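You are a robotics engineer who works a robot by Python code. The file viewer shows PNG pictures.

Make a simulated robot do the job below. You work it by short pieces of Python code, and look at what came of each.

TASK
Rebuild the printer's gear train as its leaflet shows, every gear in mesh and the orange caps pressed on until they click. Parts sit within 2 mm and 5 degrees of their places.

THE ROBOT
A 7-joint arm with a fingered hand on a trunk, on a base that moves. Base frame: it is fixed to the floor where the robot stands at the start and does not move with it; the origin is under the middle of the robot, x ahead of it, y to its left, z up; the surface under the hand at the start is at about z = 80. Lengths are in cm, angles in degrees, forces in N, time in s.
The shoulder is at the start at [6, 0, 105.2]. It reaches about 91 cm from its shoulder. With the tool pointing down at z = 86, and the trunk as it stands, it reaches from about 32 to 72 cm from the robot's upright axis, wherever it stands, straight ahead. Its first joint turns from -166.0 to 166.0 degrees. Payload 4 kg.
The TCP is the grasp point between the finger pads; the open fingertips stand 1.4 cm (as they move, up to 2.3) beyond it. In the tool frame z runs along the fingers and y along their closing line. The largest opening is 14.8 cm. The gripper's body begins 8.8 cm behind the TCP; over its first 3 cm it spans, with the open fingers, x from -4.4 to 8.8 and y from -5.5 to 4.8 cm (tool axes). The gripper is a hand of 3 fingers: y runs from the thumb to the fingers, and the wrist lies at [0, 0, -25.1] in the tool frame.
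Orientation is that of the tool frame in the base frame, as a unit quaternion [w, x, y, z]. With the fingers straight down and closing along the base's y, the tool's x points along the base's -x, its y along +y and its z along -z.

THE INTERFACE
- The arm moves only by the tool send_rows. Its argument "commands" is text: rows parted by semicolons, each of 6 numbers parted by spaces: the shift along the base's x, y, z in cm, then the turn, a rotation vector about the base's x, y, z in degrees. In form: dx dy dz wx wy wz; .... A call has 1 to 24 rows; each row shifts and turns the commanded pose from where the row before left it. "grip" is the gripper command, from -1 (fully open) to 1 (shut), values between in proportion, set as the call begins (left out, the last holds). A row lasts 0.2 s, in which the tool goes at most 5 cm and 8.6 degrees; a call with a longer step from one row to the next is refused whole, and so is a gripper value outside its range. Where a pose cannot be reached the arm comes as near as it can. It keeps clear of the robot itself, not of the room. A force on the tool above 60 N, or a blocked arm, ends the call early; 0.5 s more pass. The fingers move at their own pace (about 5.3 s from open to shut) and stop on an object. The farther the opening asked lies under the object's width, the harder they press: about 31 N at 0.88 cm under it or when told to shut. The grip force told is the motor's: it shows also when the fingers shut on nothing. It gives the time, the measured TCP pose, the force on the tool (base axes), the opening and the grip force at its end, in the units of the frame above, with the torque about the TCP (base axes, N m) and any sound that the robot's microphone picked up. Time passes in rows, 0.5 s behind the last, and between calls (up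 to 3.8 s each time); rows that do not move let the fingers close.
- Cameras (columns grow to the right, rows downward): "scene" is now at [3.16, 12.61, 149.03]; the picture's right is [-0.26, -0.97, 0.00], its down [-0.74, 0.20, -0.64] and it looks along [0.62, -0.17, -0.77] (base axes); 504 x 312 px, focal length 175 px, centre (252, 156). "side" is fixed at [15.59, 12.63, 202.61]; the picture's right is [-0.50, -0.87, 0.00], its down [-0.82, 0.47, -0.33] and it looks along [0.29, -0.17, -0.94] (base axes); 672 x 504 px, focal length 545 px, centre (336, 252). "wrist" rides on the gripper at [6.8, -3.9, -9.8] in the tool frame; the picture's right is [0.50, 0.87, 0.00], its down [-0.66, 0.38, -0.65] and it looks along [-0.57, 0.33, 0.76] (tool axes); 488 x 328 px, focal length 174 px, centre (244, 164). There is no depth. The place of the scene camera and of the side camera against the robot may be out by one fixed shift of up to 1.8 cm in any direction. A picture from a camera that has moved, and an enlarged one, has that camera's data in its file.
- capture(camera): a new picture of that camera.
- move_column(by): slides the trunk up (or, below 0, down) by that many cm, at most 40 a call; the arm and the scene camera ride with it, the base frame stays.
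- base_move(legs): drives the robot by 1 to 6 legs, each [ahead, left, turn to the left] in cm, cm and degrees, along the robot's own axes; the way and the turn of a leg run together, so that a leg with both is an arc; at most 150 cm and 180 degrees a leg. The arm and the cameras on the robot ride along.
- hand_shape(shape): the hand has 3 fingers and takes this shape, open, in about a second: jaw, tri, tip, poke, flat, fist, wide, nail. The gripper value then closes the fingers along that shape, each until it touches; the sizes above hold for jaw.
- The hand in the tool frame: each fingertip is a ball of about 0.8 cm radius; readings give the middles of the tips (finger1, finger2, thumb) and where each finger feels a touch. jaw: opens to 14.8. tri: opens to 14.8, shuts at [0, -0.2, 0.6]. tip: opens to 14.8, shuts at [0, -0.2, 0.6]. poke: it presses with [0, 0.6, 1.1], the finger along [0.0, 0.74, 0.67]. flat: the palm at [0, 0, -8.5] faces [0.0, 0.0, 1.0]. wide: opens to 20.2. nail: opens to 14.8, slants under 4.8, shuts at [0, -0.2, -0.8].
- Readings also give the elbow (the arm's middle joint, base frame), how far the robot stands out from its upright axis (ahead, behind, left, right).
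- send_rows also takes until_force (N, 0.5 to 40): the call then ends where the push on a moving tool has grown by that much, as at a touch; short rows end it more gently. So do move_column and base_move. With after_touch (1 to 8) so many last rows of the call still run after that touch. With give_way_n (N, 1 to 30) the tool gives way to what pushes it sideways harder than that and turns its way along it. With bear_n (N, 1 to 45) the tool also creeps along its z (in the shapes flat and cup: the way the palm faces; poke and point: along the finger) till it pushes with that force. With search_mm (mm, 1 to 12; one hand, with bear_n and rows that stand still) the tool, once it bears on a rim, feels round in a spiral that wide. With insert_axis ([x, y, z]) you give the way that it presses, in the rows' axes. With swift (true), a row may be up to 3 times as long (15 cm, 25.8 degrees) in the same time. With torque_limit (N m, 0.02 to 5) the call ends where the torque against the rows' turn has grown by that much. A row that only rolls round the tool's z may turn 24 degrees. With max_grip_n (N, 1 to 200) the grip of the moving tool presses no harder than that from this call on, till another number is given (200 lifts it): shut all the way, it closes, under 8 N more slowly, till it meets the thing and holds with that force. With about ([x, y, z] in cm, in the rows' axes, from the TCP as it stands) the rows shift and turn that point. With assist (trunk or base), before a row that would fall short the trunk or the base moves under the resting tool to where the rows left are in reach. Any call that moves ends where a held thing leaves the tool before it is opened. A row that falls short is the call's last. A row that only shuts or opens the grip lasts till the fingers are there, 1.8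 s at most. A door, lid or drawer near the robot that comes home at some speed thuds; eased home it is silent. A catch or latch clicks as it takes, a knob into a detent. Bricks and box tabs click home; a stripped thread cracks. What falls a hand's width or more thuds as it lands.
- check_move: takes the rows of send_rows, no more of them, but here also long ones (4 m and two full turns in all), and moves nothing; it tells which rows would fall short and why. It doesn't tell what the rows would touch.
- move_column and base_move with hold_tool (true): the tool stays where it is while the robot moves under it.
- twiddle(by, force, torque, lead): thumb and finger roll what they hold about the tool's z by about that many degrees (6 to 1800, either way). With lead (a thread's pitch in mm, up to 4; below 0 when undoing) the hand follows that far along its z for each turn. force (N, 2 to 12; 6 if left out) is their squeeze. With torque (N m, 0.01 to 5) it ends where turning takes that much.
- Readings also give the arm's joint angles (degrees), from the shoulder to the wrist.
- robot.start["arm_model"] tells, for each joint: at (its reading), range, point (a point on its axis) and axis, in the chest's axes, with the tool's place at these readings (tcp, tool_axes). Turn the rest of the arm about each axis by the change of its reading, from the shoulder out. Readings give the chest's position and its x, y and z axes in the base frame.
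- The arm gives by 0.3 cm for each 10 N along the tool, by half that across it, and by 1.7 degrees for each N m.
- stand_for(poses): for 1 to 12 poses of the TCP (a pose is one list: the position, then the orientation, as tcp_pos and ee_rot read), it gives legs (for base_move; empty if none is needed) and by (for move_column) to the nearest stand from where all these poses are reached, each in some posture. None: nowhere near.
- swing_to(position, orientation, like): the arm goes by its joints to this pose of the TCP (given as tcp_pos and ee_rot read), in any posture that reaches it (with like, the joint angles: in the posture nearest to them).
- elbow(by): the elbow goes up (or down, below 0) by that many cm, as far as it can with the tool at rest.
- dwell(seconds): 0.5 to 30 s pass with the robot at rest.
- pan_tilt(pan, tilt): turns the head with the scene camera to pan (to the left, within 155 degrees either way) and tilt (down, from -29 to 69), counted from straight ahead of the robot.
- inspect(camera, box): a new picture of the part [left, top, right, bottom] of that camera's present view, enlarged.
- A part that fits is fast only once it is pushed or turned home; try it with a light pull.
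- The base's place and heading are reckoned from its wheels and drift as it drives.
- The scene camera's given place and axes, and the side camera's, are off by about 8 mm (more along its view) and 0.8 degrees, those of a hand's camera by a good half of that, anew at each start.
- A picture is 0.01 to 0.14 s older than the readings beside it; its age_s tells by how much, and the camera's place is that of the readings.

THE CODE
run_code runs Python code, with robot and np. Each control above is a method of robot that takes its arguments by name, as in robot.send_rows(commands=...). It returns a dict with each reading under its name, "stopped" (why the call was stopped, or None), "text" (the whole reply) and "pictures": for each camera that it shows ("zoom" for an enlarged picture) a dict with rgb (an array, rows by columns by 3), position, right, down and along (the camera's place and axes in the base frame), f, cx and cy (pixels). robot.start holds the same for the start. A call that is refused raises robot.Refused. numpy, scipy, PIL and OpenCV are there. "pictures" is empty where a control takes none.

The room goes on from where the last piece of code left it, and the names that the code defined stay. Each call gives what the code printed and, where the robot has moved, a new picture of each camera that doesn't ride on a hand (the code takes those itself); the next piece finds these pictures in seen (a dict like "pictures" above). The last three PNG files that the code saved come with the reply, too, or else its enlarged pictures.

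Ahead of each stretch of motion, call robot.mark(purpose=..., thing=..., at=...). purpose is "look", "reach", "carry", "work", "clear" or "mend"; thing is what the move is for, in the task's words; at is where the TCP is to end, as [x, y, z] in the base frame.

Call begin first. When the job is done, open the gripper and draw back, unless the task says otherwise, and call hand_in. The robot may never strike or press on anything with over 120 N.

Request:
begin()

```text
The code runs in /workdir/runs/start0.
t: 0.0
tcp_pos: [24.09, -23.61, 108.67]
ee_rot: [0.001, 0.0, 1.0, 0.0]
contact_force: [-0.2, -0.7, -0.3]
torque: [-0.03, -0.02, -0.02]
grip_width: 14.77
finger_force: 0.1
shape: jaw
fingertips: [[7.05, 4.1, 0.59], [-7.1, 4.1, 0.53], [0.03, -8.2, 0.56]]
joint angles: [-32.9, -32.4, -59.6, 115.9, -27.8, 82.8, -108.6]
elbow: [-5.98, -11.52, 134.63]
trunk travel left (down, up): [-48.7, 10.3]
robot x, y, heading: [-0.14, -0.2, -0.3]
stands out: [32.4, 28.5, 32.0, 32.6]
chest position: [0.01, 0.0, 105.22]
chest axes: [[1.0, 0.0, 0.0001], [0.0, 1.0, 0.0], [-0.0001, 0.0, 1.0]]
head pan, tilt: [-15.2, 50.3]
at 0 s; pictures: scene, side
```

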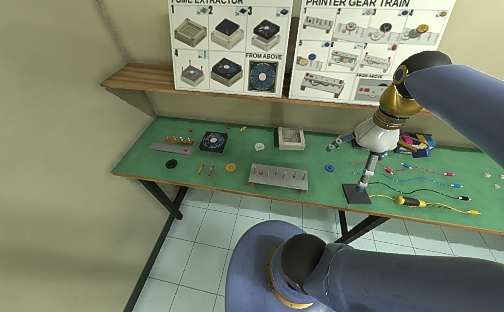

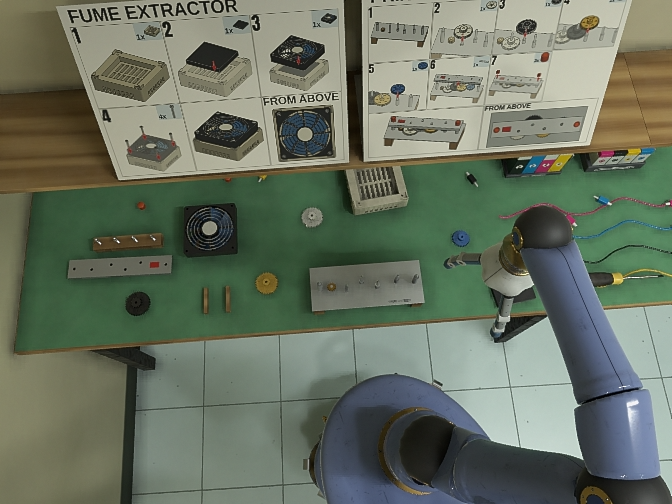

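```python
from PIL import Image
import json
print(robot.start.keys())
for k,v in robot.start['pictures'].items():
    print(k,{a:b for a,b in v.items() if a!='rgb'})
print(robot.start['arm_model'])
def save(p,name,scale=1):
    im=Image.fromarray(p['rgb'] if isinstance(p,dict) else p)
    if scale!=1: im=im.resize((int(im.width*scale),int(im.height*scale)),Image.LANCZOS)
    im.save(name)
r=robot.inspect(camera='side',box=[355,0,635,170]); print(r['text']); save(r['pictures']['zoom'],'a.png'); print(r['pictures']['zoom']['rgb'].shape)
r=robot.inspect(camera='scene',box=[285,0,455,110]); save(r['pictures']['zoom'],'b.png')
```

```text
dict_keys(['stopped', 'text', 't', 'tcp_pos', 'ee_rot', 'contact_force', 'torque', 'grip_width', 'finger_force', 'shape', 'fingertips', 'joint angles', 'elbow', 'trunk travel left (down, up)', 'robot x, y, heading', 'stands out', 'chest position', 'chest axes', 'head pan, tilt', 'pictures', 'arm_model'])
scene {'position': array([  3.16,  12.61, 149.03]), 'right': array([-0.2617, -0.9652,  0.    ]), 'down': array([-0.7422,  0.2012, -0.6393]), 'along': array([ 0.617 , -0.1673, -0.769 ]), 'f': 175.2, 'cx': 252.0, 'cy': 156.0, 'age_s': 0.03}
wrist {'position': array([ 17.36, -27.43, 118.52]), 'right': array([-4.996e-01,  8.662e-01, -4.000e-04]), 'down': array([0.6548, 0.3779, 0.6545]), 'along': array([ 0.567 ,  0.3268, -0.7561]), 'f': 173.7, 'cx': 244.0, 'cy': 164.0, 'age_s': 0.02}
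side {'position': array([ 15.59,  12.63, 202.61]), 'right': array([-0.4968, -0.8678,  0.    ]), 'down': array([-0.8179,  0.4682, -0.3344]), 'along': array([ 0.2902, -0.1661, -0.9424]), 'f': 544.6, 'cx': 336.0, 'cy': 252.0, 'age_s': 0.057}
{'at': [-32.85, -32.4, -59.6, 115.95, -27.77, 82.79, -108.57], 'range': [[-164.0, 164.0], [-84.0, 118.0], [-147.0, 147.0], [2.0, 147.0], [-164.0, 164.0], [-115.0, 115.0], [-172.0, 172.0]], 'point': [[6.0, 0.0, -16.17], [6.01, 0.0, 0.02], [1.46, -2.93, 8.55], [-6.13, -11.58, 29.43], [3.45, -16.59, 31.33], [24.13, -23.54, 28.57], [24.13, -23.54, 21.57]], 'axis': [[-0.0001, 0.0, -1.0], [-0.5425, 0.8401, 0.0], [-0.4501, -0.2907, 0.8443], [0.3373, 0.8201, 0.4622], [0.9404, -0.316, -0.1256], [0.3185, 0.9479, 0.0], [-0.0001, 0.0, -1.0]], 'slides': [False, False, False, False, False, False, False], 'tcp': [24.13, -23.54, 3.5], 'tool_axes': [[-1.0, -0.0001, 0.0001], [-0.0001, 1.0, 0.0], [-0.0001, 0.0, -1.0]]}
2.40 times; it has an f, cx and cy of its own
(504, 672, 3)
at 0 s; pictures: a.png, b.png
```

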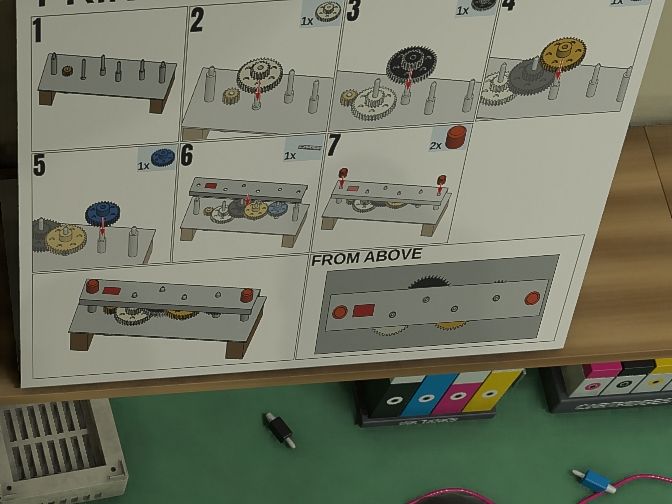

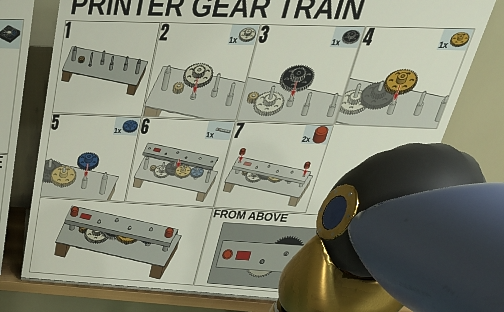

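```python
def zoom(cam,box,name,scale=1):
    r=robot.inspect(camera=cam,box=box); p=r['pictures']['zoom']; save(p,name,scale); return p
zoom('side',[362,0,502,105],'a.png',1.6)
zoom('side',[490,0,630,105],'b.png',1.6)
zoom('side',[362,55,502,160],'c.png',1.6)
```

```text
at 0 s; pictures: a.png, b.png, c.png
```

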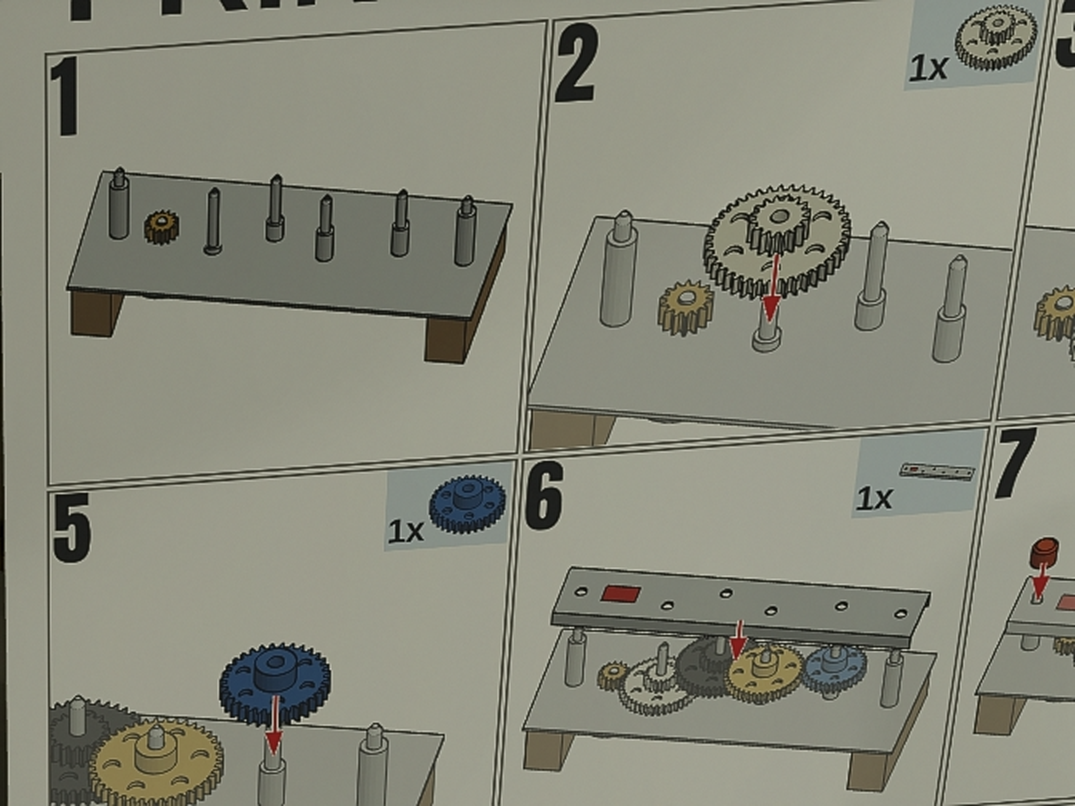

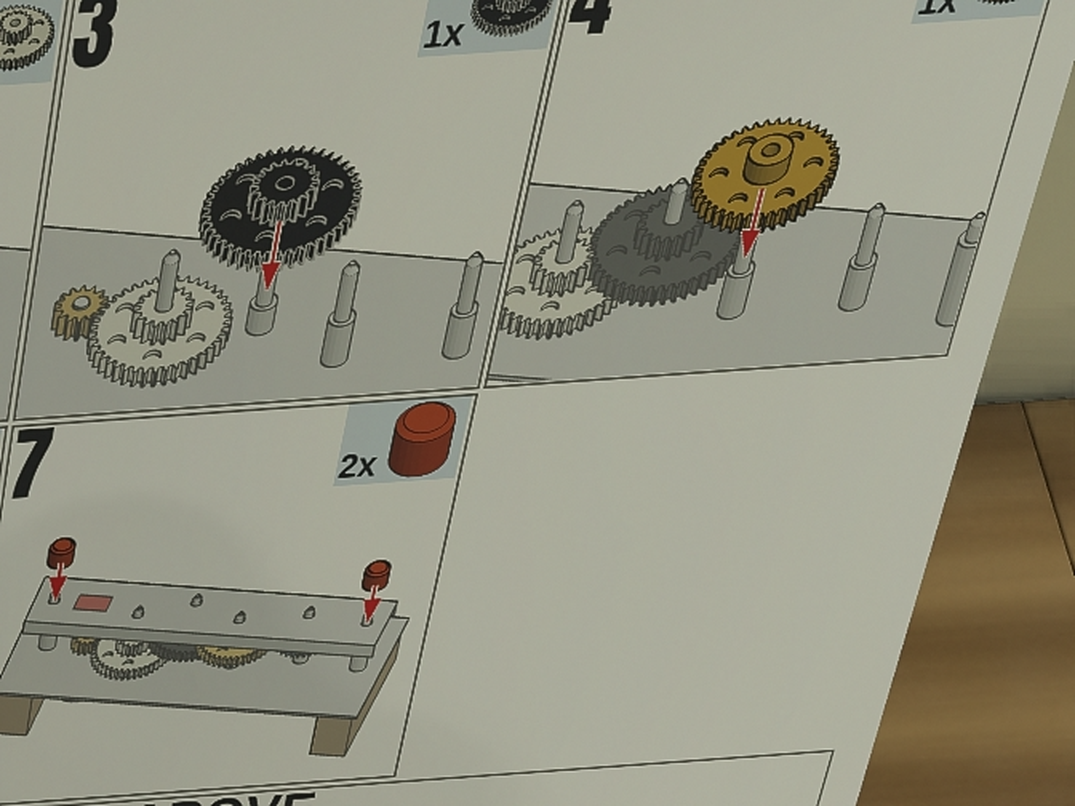

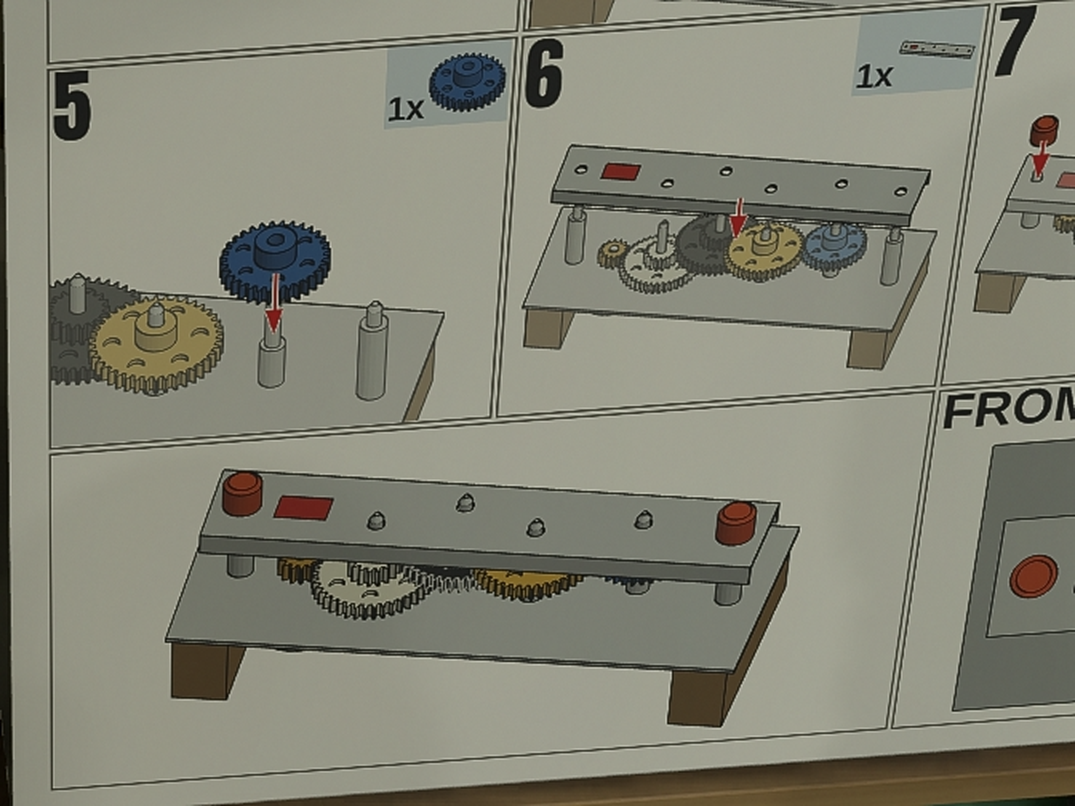

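```python
zs1=zoom('side',[300,235,440,340],'a.png',1.6)
zs2=zoom('side',[55,190,215,310],'b.png',1.6)
zs3=zoom('side',[190,165,350,325],'c.png',1.6)
```

```text
at 0 s; pictures: a.png, b.png, c.png
```

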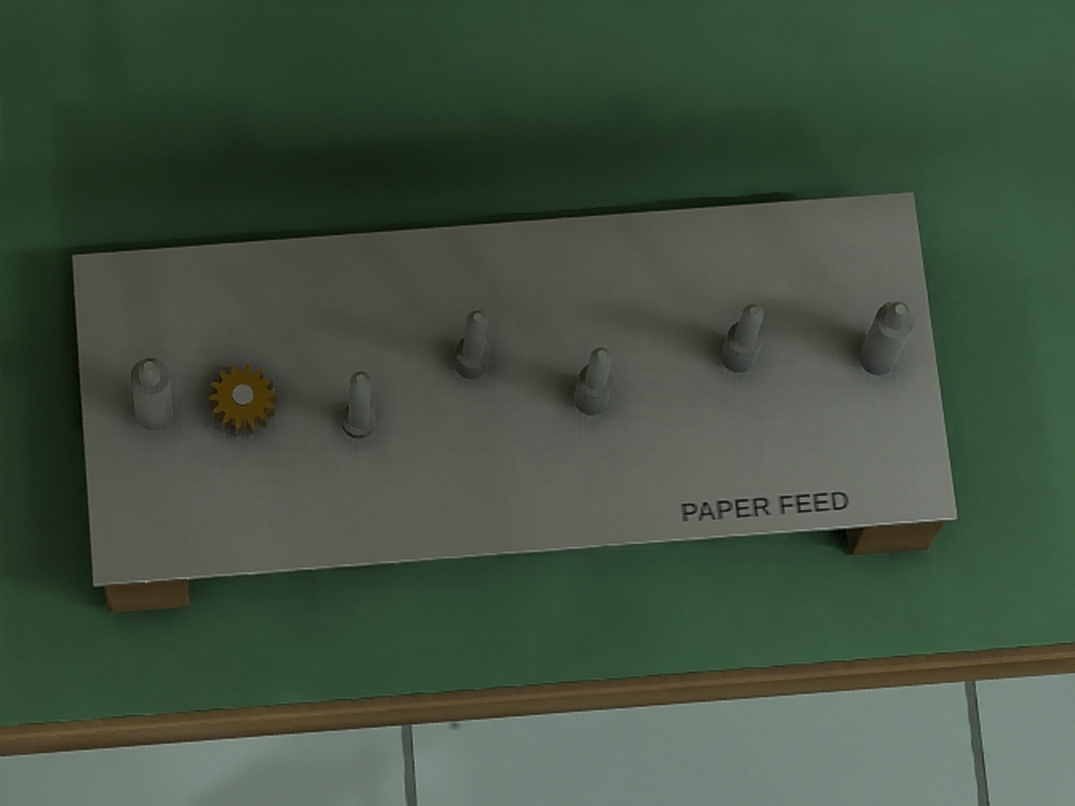

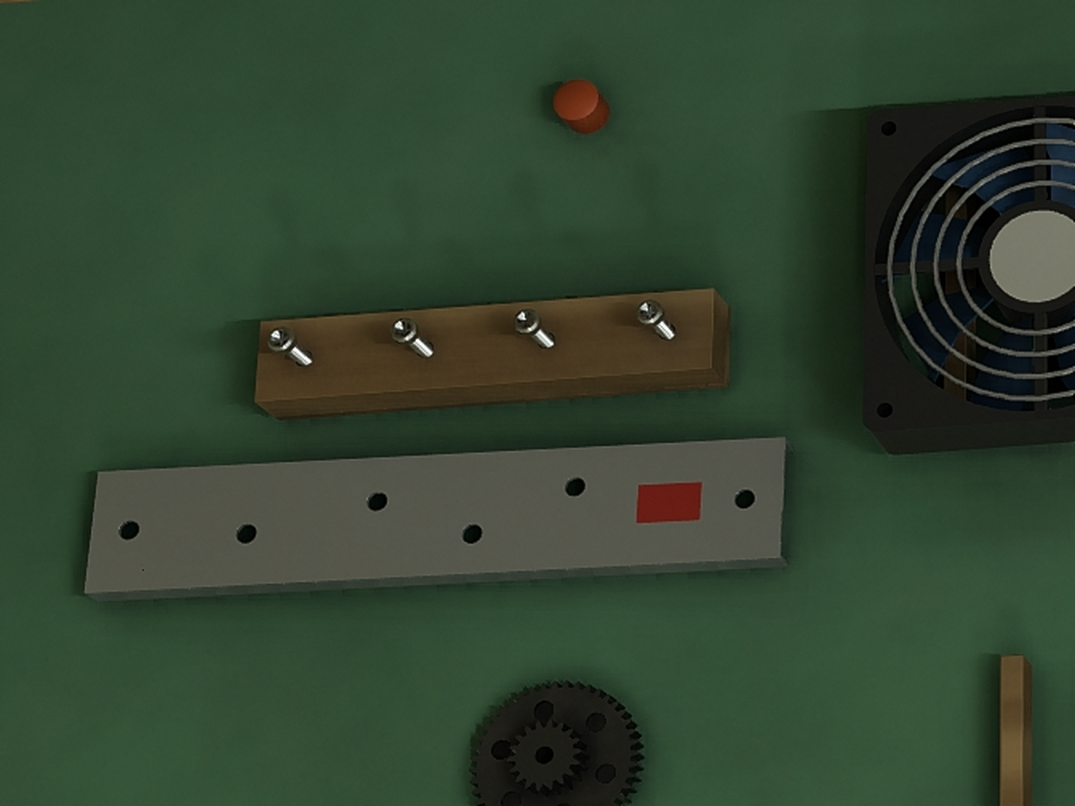

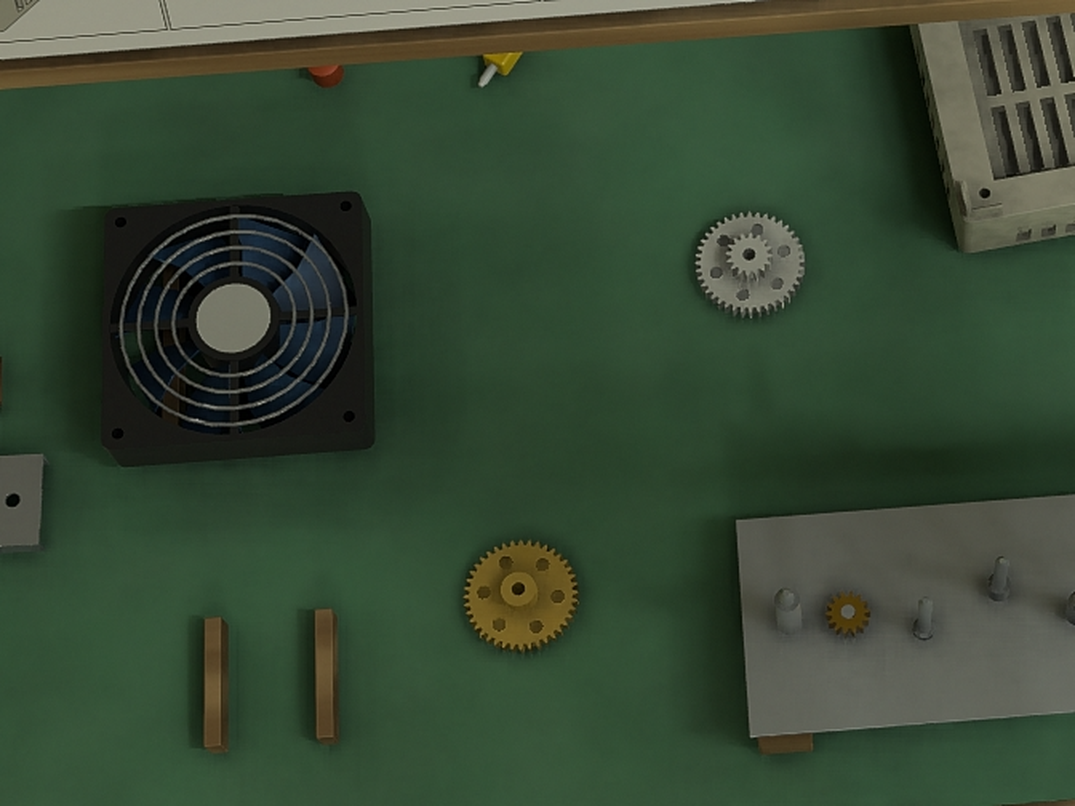

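```python
zc1=zoom('scene',[238,150,322,202],'a.png',2)
zc2=zoom('scene',[140,115,240,177],'b.png',2)
zc3=zoom('scene',[90,50,350,211],'c.png',2)
for z in (zs1,zc1): print({a:b for a,b in z.items() if a!='rgb'})
```

```text
{'position': array([ 15.59,  12.63, 202.61]), 'right': array([-0.4968, -0.8678,  0.    ]), 'down': array([-0.8179,  0.4682, -0.3344]), 'along': array([ 0.2902, -0.1661, -0.9424]), 'f': 2614.1, 'cx': 172.8, 'cy': 81.6, 'age_s': 0.057}
{'position': array([  3.16,  12.61, 149.03]), 'right': array([-0.2617, -0.9652,  0.    ]), 'down': array([-0.7422,  0.2012, -0.6393]), 'along': array([ 0.617 , -0.1673, -0.769 ]), 'f': 1051.2, 'cx': 84.0, 'cy': 36.0, 'age_s': 0.03}
at 0 s; pictures: a.png, b.png, c.png
```

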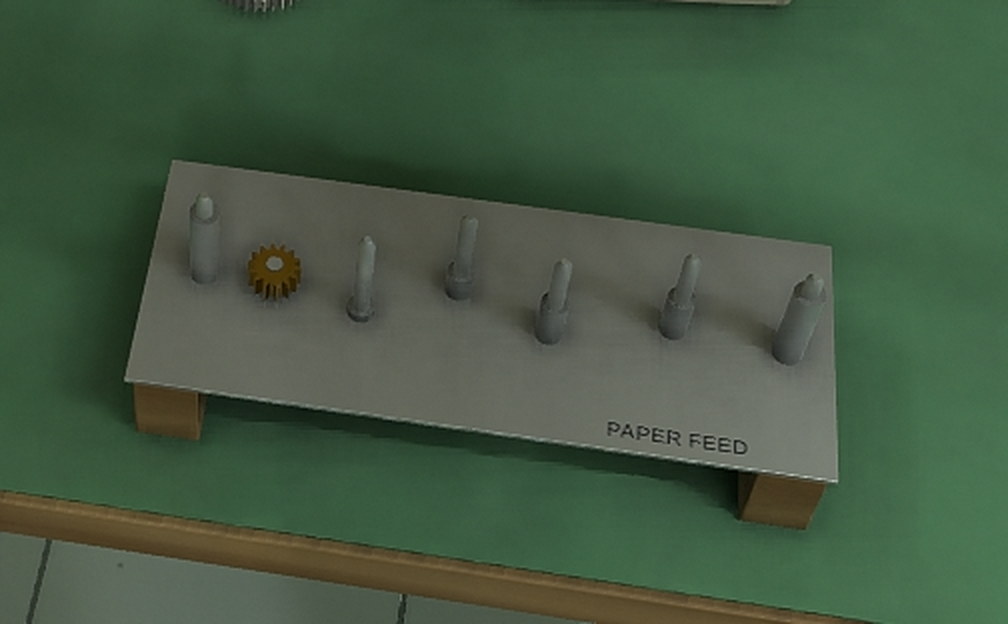

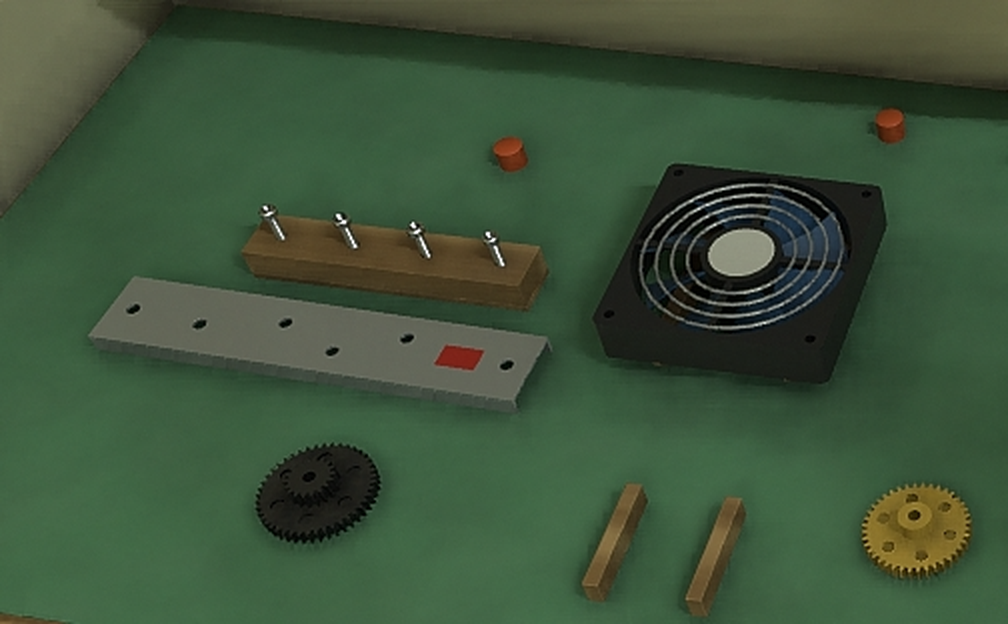

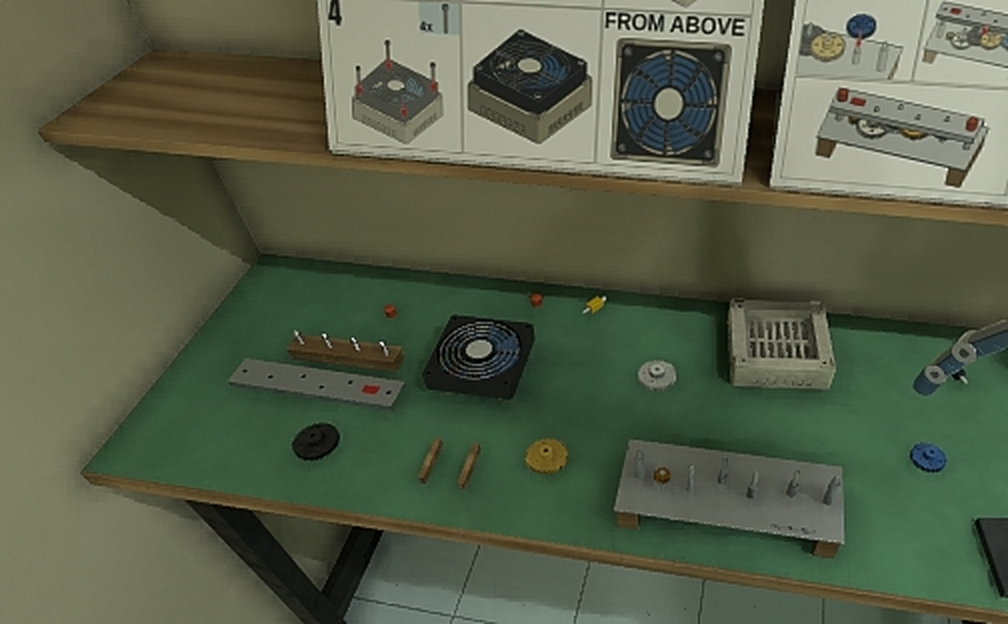

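```python
def ray(p,u,v,s=1):
    u=(u+0.5)/s-0.5 if False else u/s; v=v/s
    d=np.array(p['along'])+np.array(p['right'])*(u-p['cx'])/p['f']+np.array(p['down'])*(v-p['cy'])/p['f']
    return np.array(p['position'],float),d/np.linalg.norm(d)
def onz(p,u,v,z,s=1):
    o,d=ray(p,u,v,s); return o+d*(z-o[2])/d[2]
def tri(rays):
    A=np.zeros((3,3));b=np.zeros(3)
    for o,d in rays:
        M=np.eye(3)-np.outer(d,d);A+=M;b+=M@o
    x=np.linalg.solve(A,b)
    return x,[round(float(np.linalg.norm(np.cross(x-o,d))),3) for o,d in rays]
def proj(p,X,s=1):
    d=np.array(X,float)-p['position']; z=d@p['along']
    return np.stack([(p['cx']+p['f']*(d@p['right'])/z)*s,(p['cy']+p['f']*(d@p['down'])/z)*s],-1)
np.set_printoptions(precision=2,suppress=True,linewidth=160)
S=[(73,255),(913,193),(956,519),(94,585),(149,366),(360,377),(477,316),(601,354),(753,310),(899,309),(243,394),(111,611),(928,549)]
C=[(173,160),(832,246),(838,481),(125,380),(203,198),(367,240),(469,218),(565,262),(692,258),(814,278),(274,263),(137,432),(806,528)]
for s,c in zip(S,C): print(tri([ray(zs1,*s,1.6),ray(zc1,*c,2)]))
print()
S=[(129,530),(246,534),(377,501),(472,534),(575,487),(745,498),(576,99),(544,755)]
C=[(133,309),(199,324),(285,323),(332,351),(406,338),(506,365),(509,147),(309,477)]
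for s,c in zip(S,C): print(tri([ray(zs2,*s,1.6),ray(zc2,*c,2)]))
print(tri([ray(zs3,518,589,1.6),ray(zc2,914,515,2)]))
print(tri([ray(zs3,749,254,1.6),ray(zc3,657,369,2)]))
print(onz(zc2,890,118,81.5,2))
P=robot.start['pictures']
print('blue',onz(P['side'],461,238,81),onz(P['scene'],329.5,167.5,81))
print('bench edge',onz(P['side'],15,354,80),onz(P['side'],470,319,80), onz(zc3,259,254,80,2))
for z in (100,105,110,115,120): print(z,onz(P['side'],0,190,z),onz(P['side'],350,165,z),onz(zc3,40,132,z,2),onz(zc3,760,190,z,2))
save(P['wrist'],'a.png',2)
zoom('side',[425,200,525,275],'b.png',1.5)
zoom('side',[475,95,595,160],'c.png',1.6)
```

```text
(array([52.3 , -1.1 , 82.19]), [0.175, 0.175])
(array([ 41.21, -24.12,  82.85]), [0.064, 0.064])
(array([ 32.08, -19.83,  82.6 ]), [0.045, 0.045])
(array([43.13,  3.25, 81.87]), [0.167, 0.167])
(array([46.85, -0.79, 86.9 ]), [0.22, 0.22])
(array([43.59, -5.98, 86.75]), [0.168, 0.168])
(array([43.47, -9.83, 86.85]), [0.159, 0.159])
(array([ 40.67, -12.36,  87.  ]), [0.112, 0.112])
(array([ 39.65, -16.85,  86.96]), [0.14, 0.14])
(array([ 37.5 , -20.43,  87.36]), [0.118, 0.118])
(array([45.64, -3.23, 83.47]), [0.176, 0.176])
(array([43.03,  2.88, 78.06]), [0.152, 0.152])
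(array([ 32.21, -19.57,  78.98]), [0.038, 0.038])

(array([81.02, 47.48, 78.65]), [0.313, 0.313])
(array([78.76, 43.88, 78.78]), [0.302, 0.302])
(array([77.61, 39.39, 78.78]), [0.307, 0.307])
(array([74.76, 36.9 , 78.85]), [0.288, 0.288])
(array([74.49, 33.02, 79.04]), [0.296, 0.296])
(array([71.12, 27.94, 79.03]), [0.296, 0.296])
(array([88.46, 27.02, 79.13]), [0.27, 0.27])
(array([65.8 , 37.71, 79.35]), [0.272, 0.272])
(array([55.07,  9.11, 79.93]), [0.198, 0.198])
(array([64.41, -8.35, 80.4 ]), [0.182, 0.182])
[82.33  5.41 81.5 ]
blue [ 41.27 -36.51  81.  ] [ 41.12 -36.13  81.  ]
bench edge [68.03 65.47 80.  ] [ 23.98 -27.51  80.  ] [106.55  47.13  80.  ]
100 [ 93.86  48.49 100.  ] [ 62.69 -17.75 100.  ] [114.32  69.33 100.  ] [ 73.72 -24.12 100.  ]
105 [ 90.05  46.74 105.  ] [ 60.4  -16.27 105.  ] [102.99  63.54 105.  ] [ 66.52 -20.38 105.  ]
110 [ 86.23  44.99 110.  ] [ 58.1  -14.79 110.  ] [ 91.65  57.76 110.  ] [ 59.33 -16.63 110.  ]
115 [ 82.42  43.24 115.  ] [ 55.81 -13.31 115.  ] [ 80.32  51.98 115.  ] [ 52.13 -12.88 115.  ]
120 [ 78.6  41.5 120. ] [ 53.51 -11.83 120.  ] [ 68.98  46.19 120.  ] [ 44.94  -9.14 120.  ]
at 0 s; pictures: a.png, b.png, c.png
```

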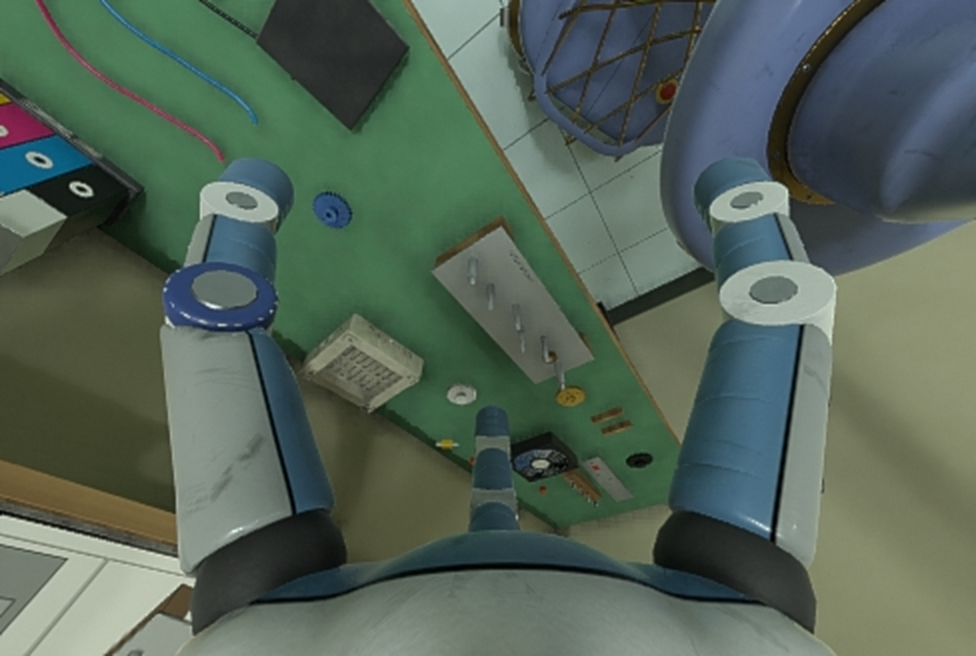

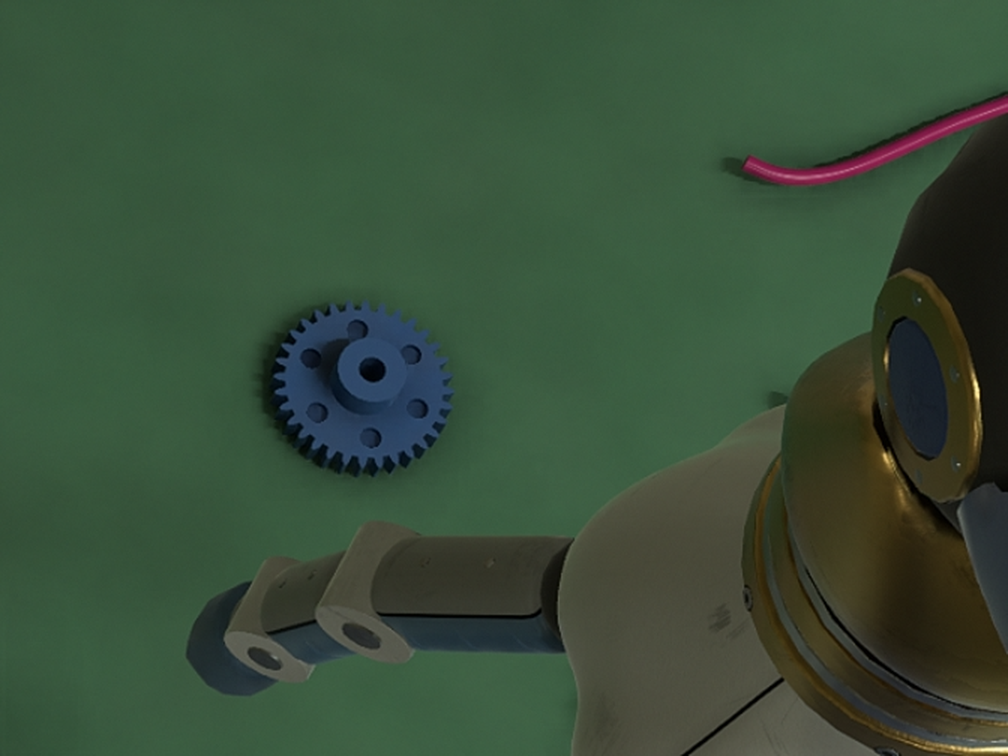

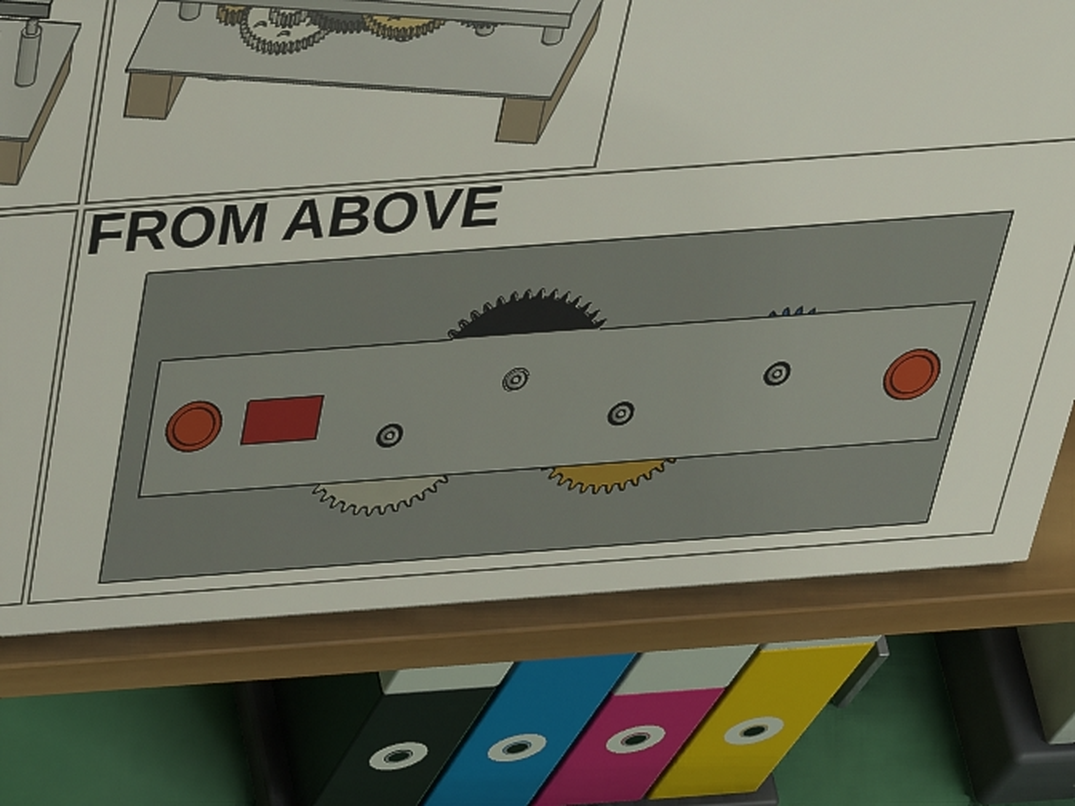

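```python
zw0=zoom('wrist',[70,65,200,152],'a.png',2)
zw1=zoom('wrist',[180,105,330,206],'b.png',2)
zs4=zoom('side',[430,190,670,370],'c.png',1.6)
```

```text
at 0 s; pictures: a.png, b.png, c.png
```

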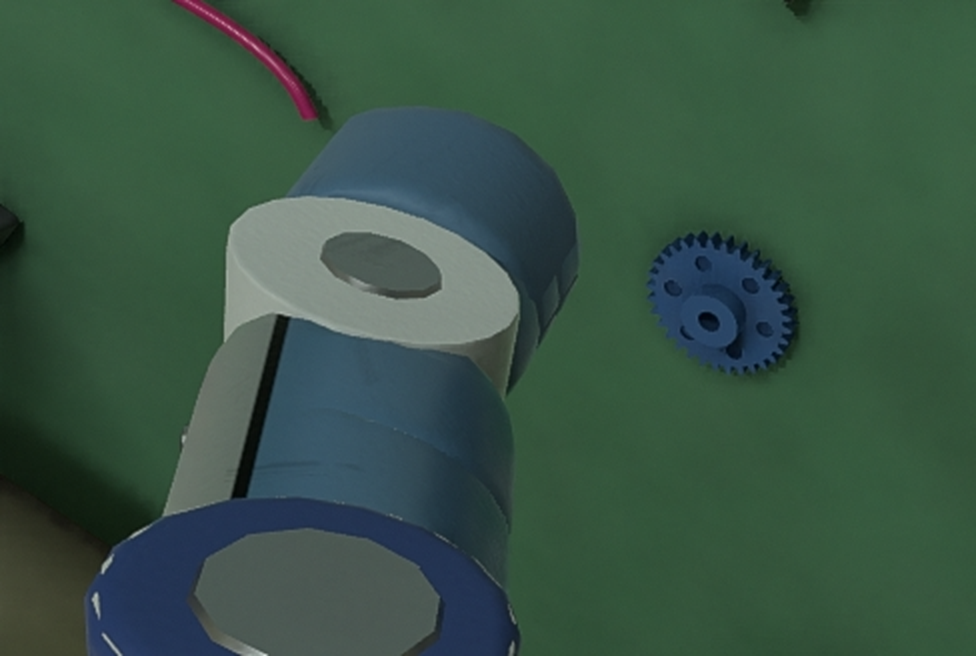

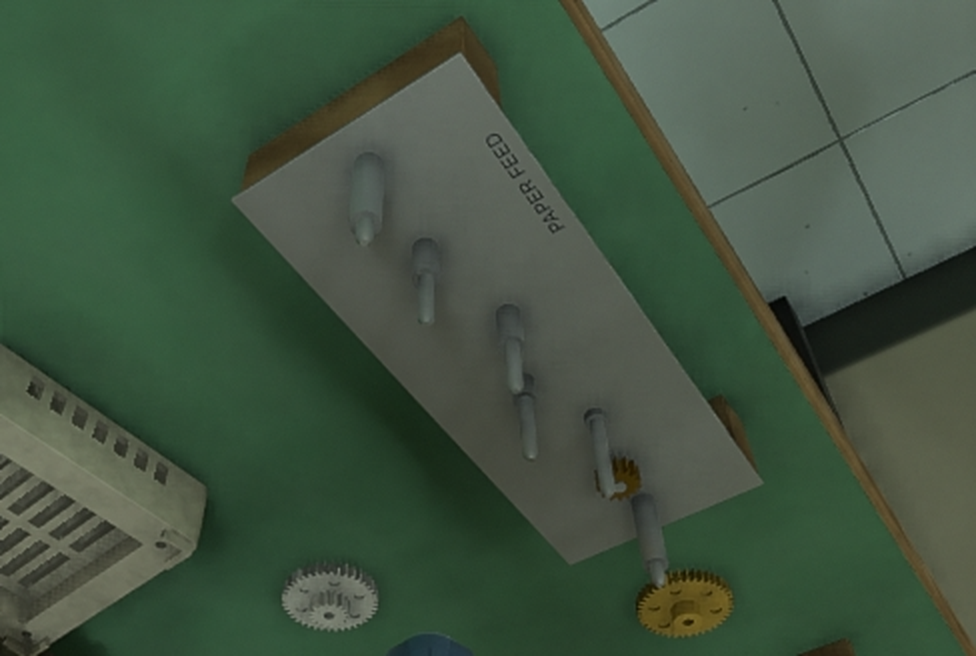

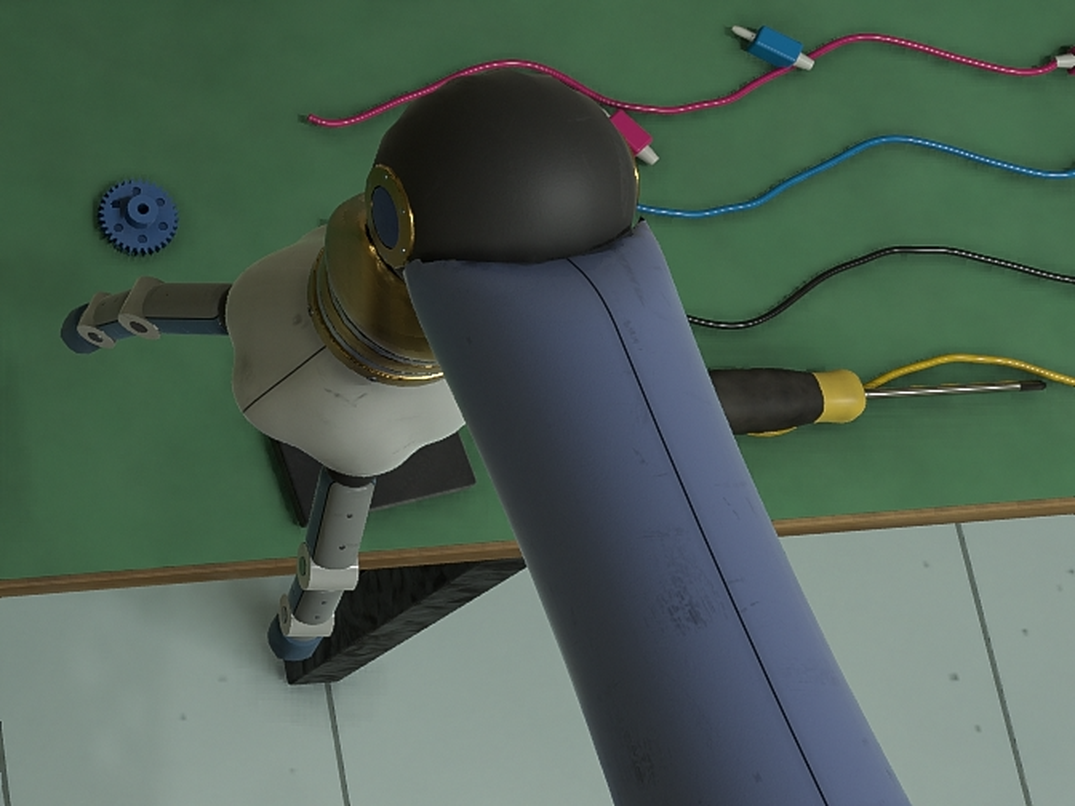

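```python
zs5=zoom('side',[290,130,410,220],'a.png',1.5)
zc5=zoom('scene',[235,85,335,147],'b.png',2)
zw5=zoom('wrist',[0,205,135,296],'c.png',2)
zsb=zoom('side',[425,200,525,275],'x.jpg',1.5)
```

```text
at 0 s; pictures: a.png, b.png, c.png
```

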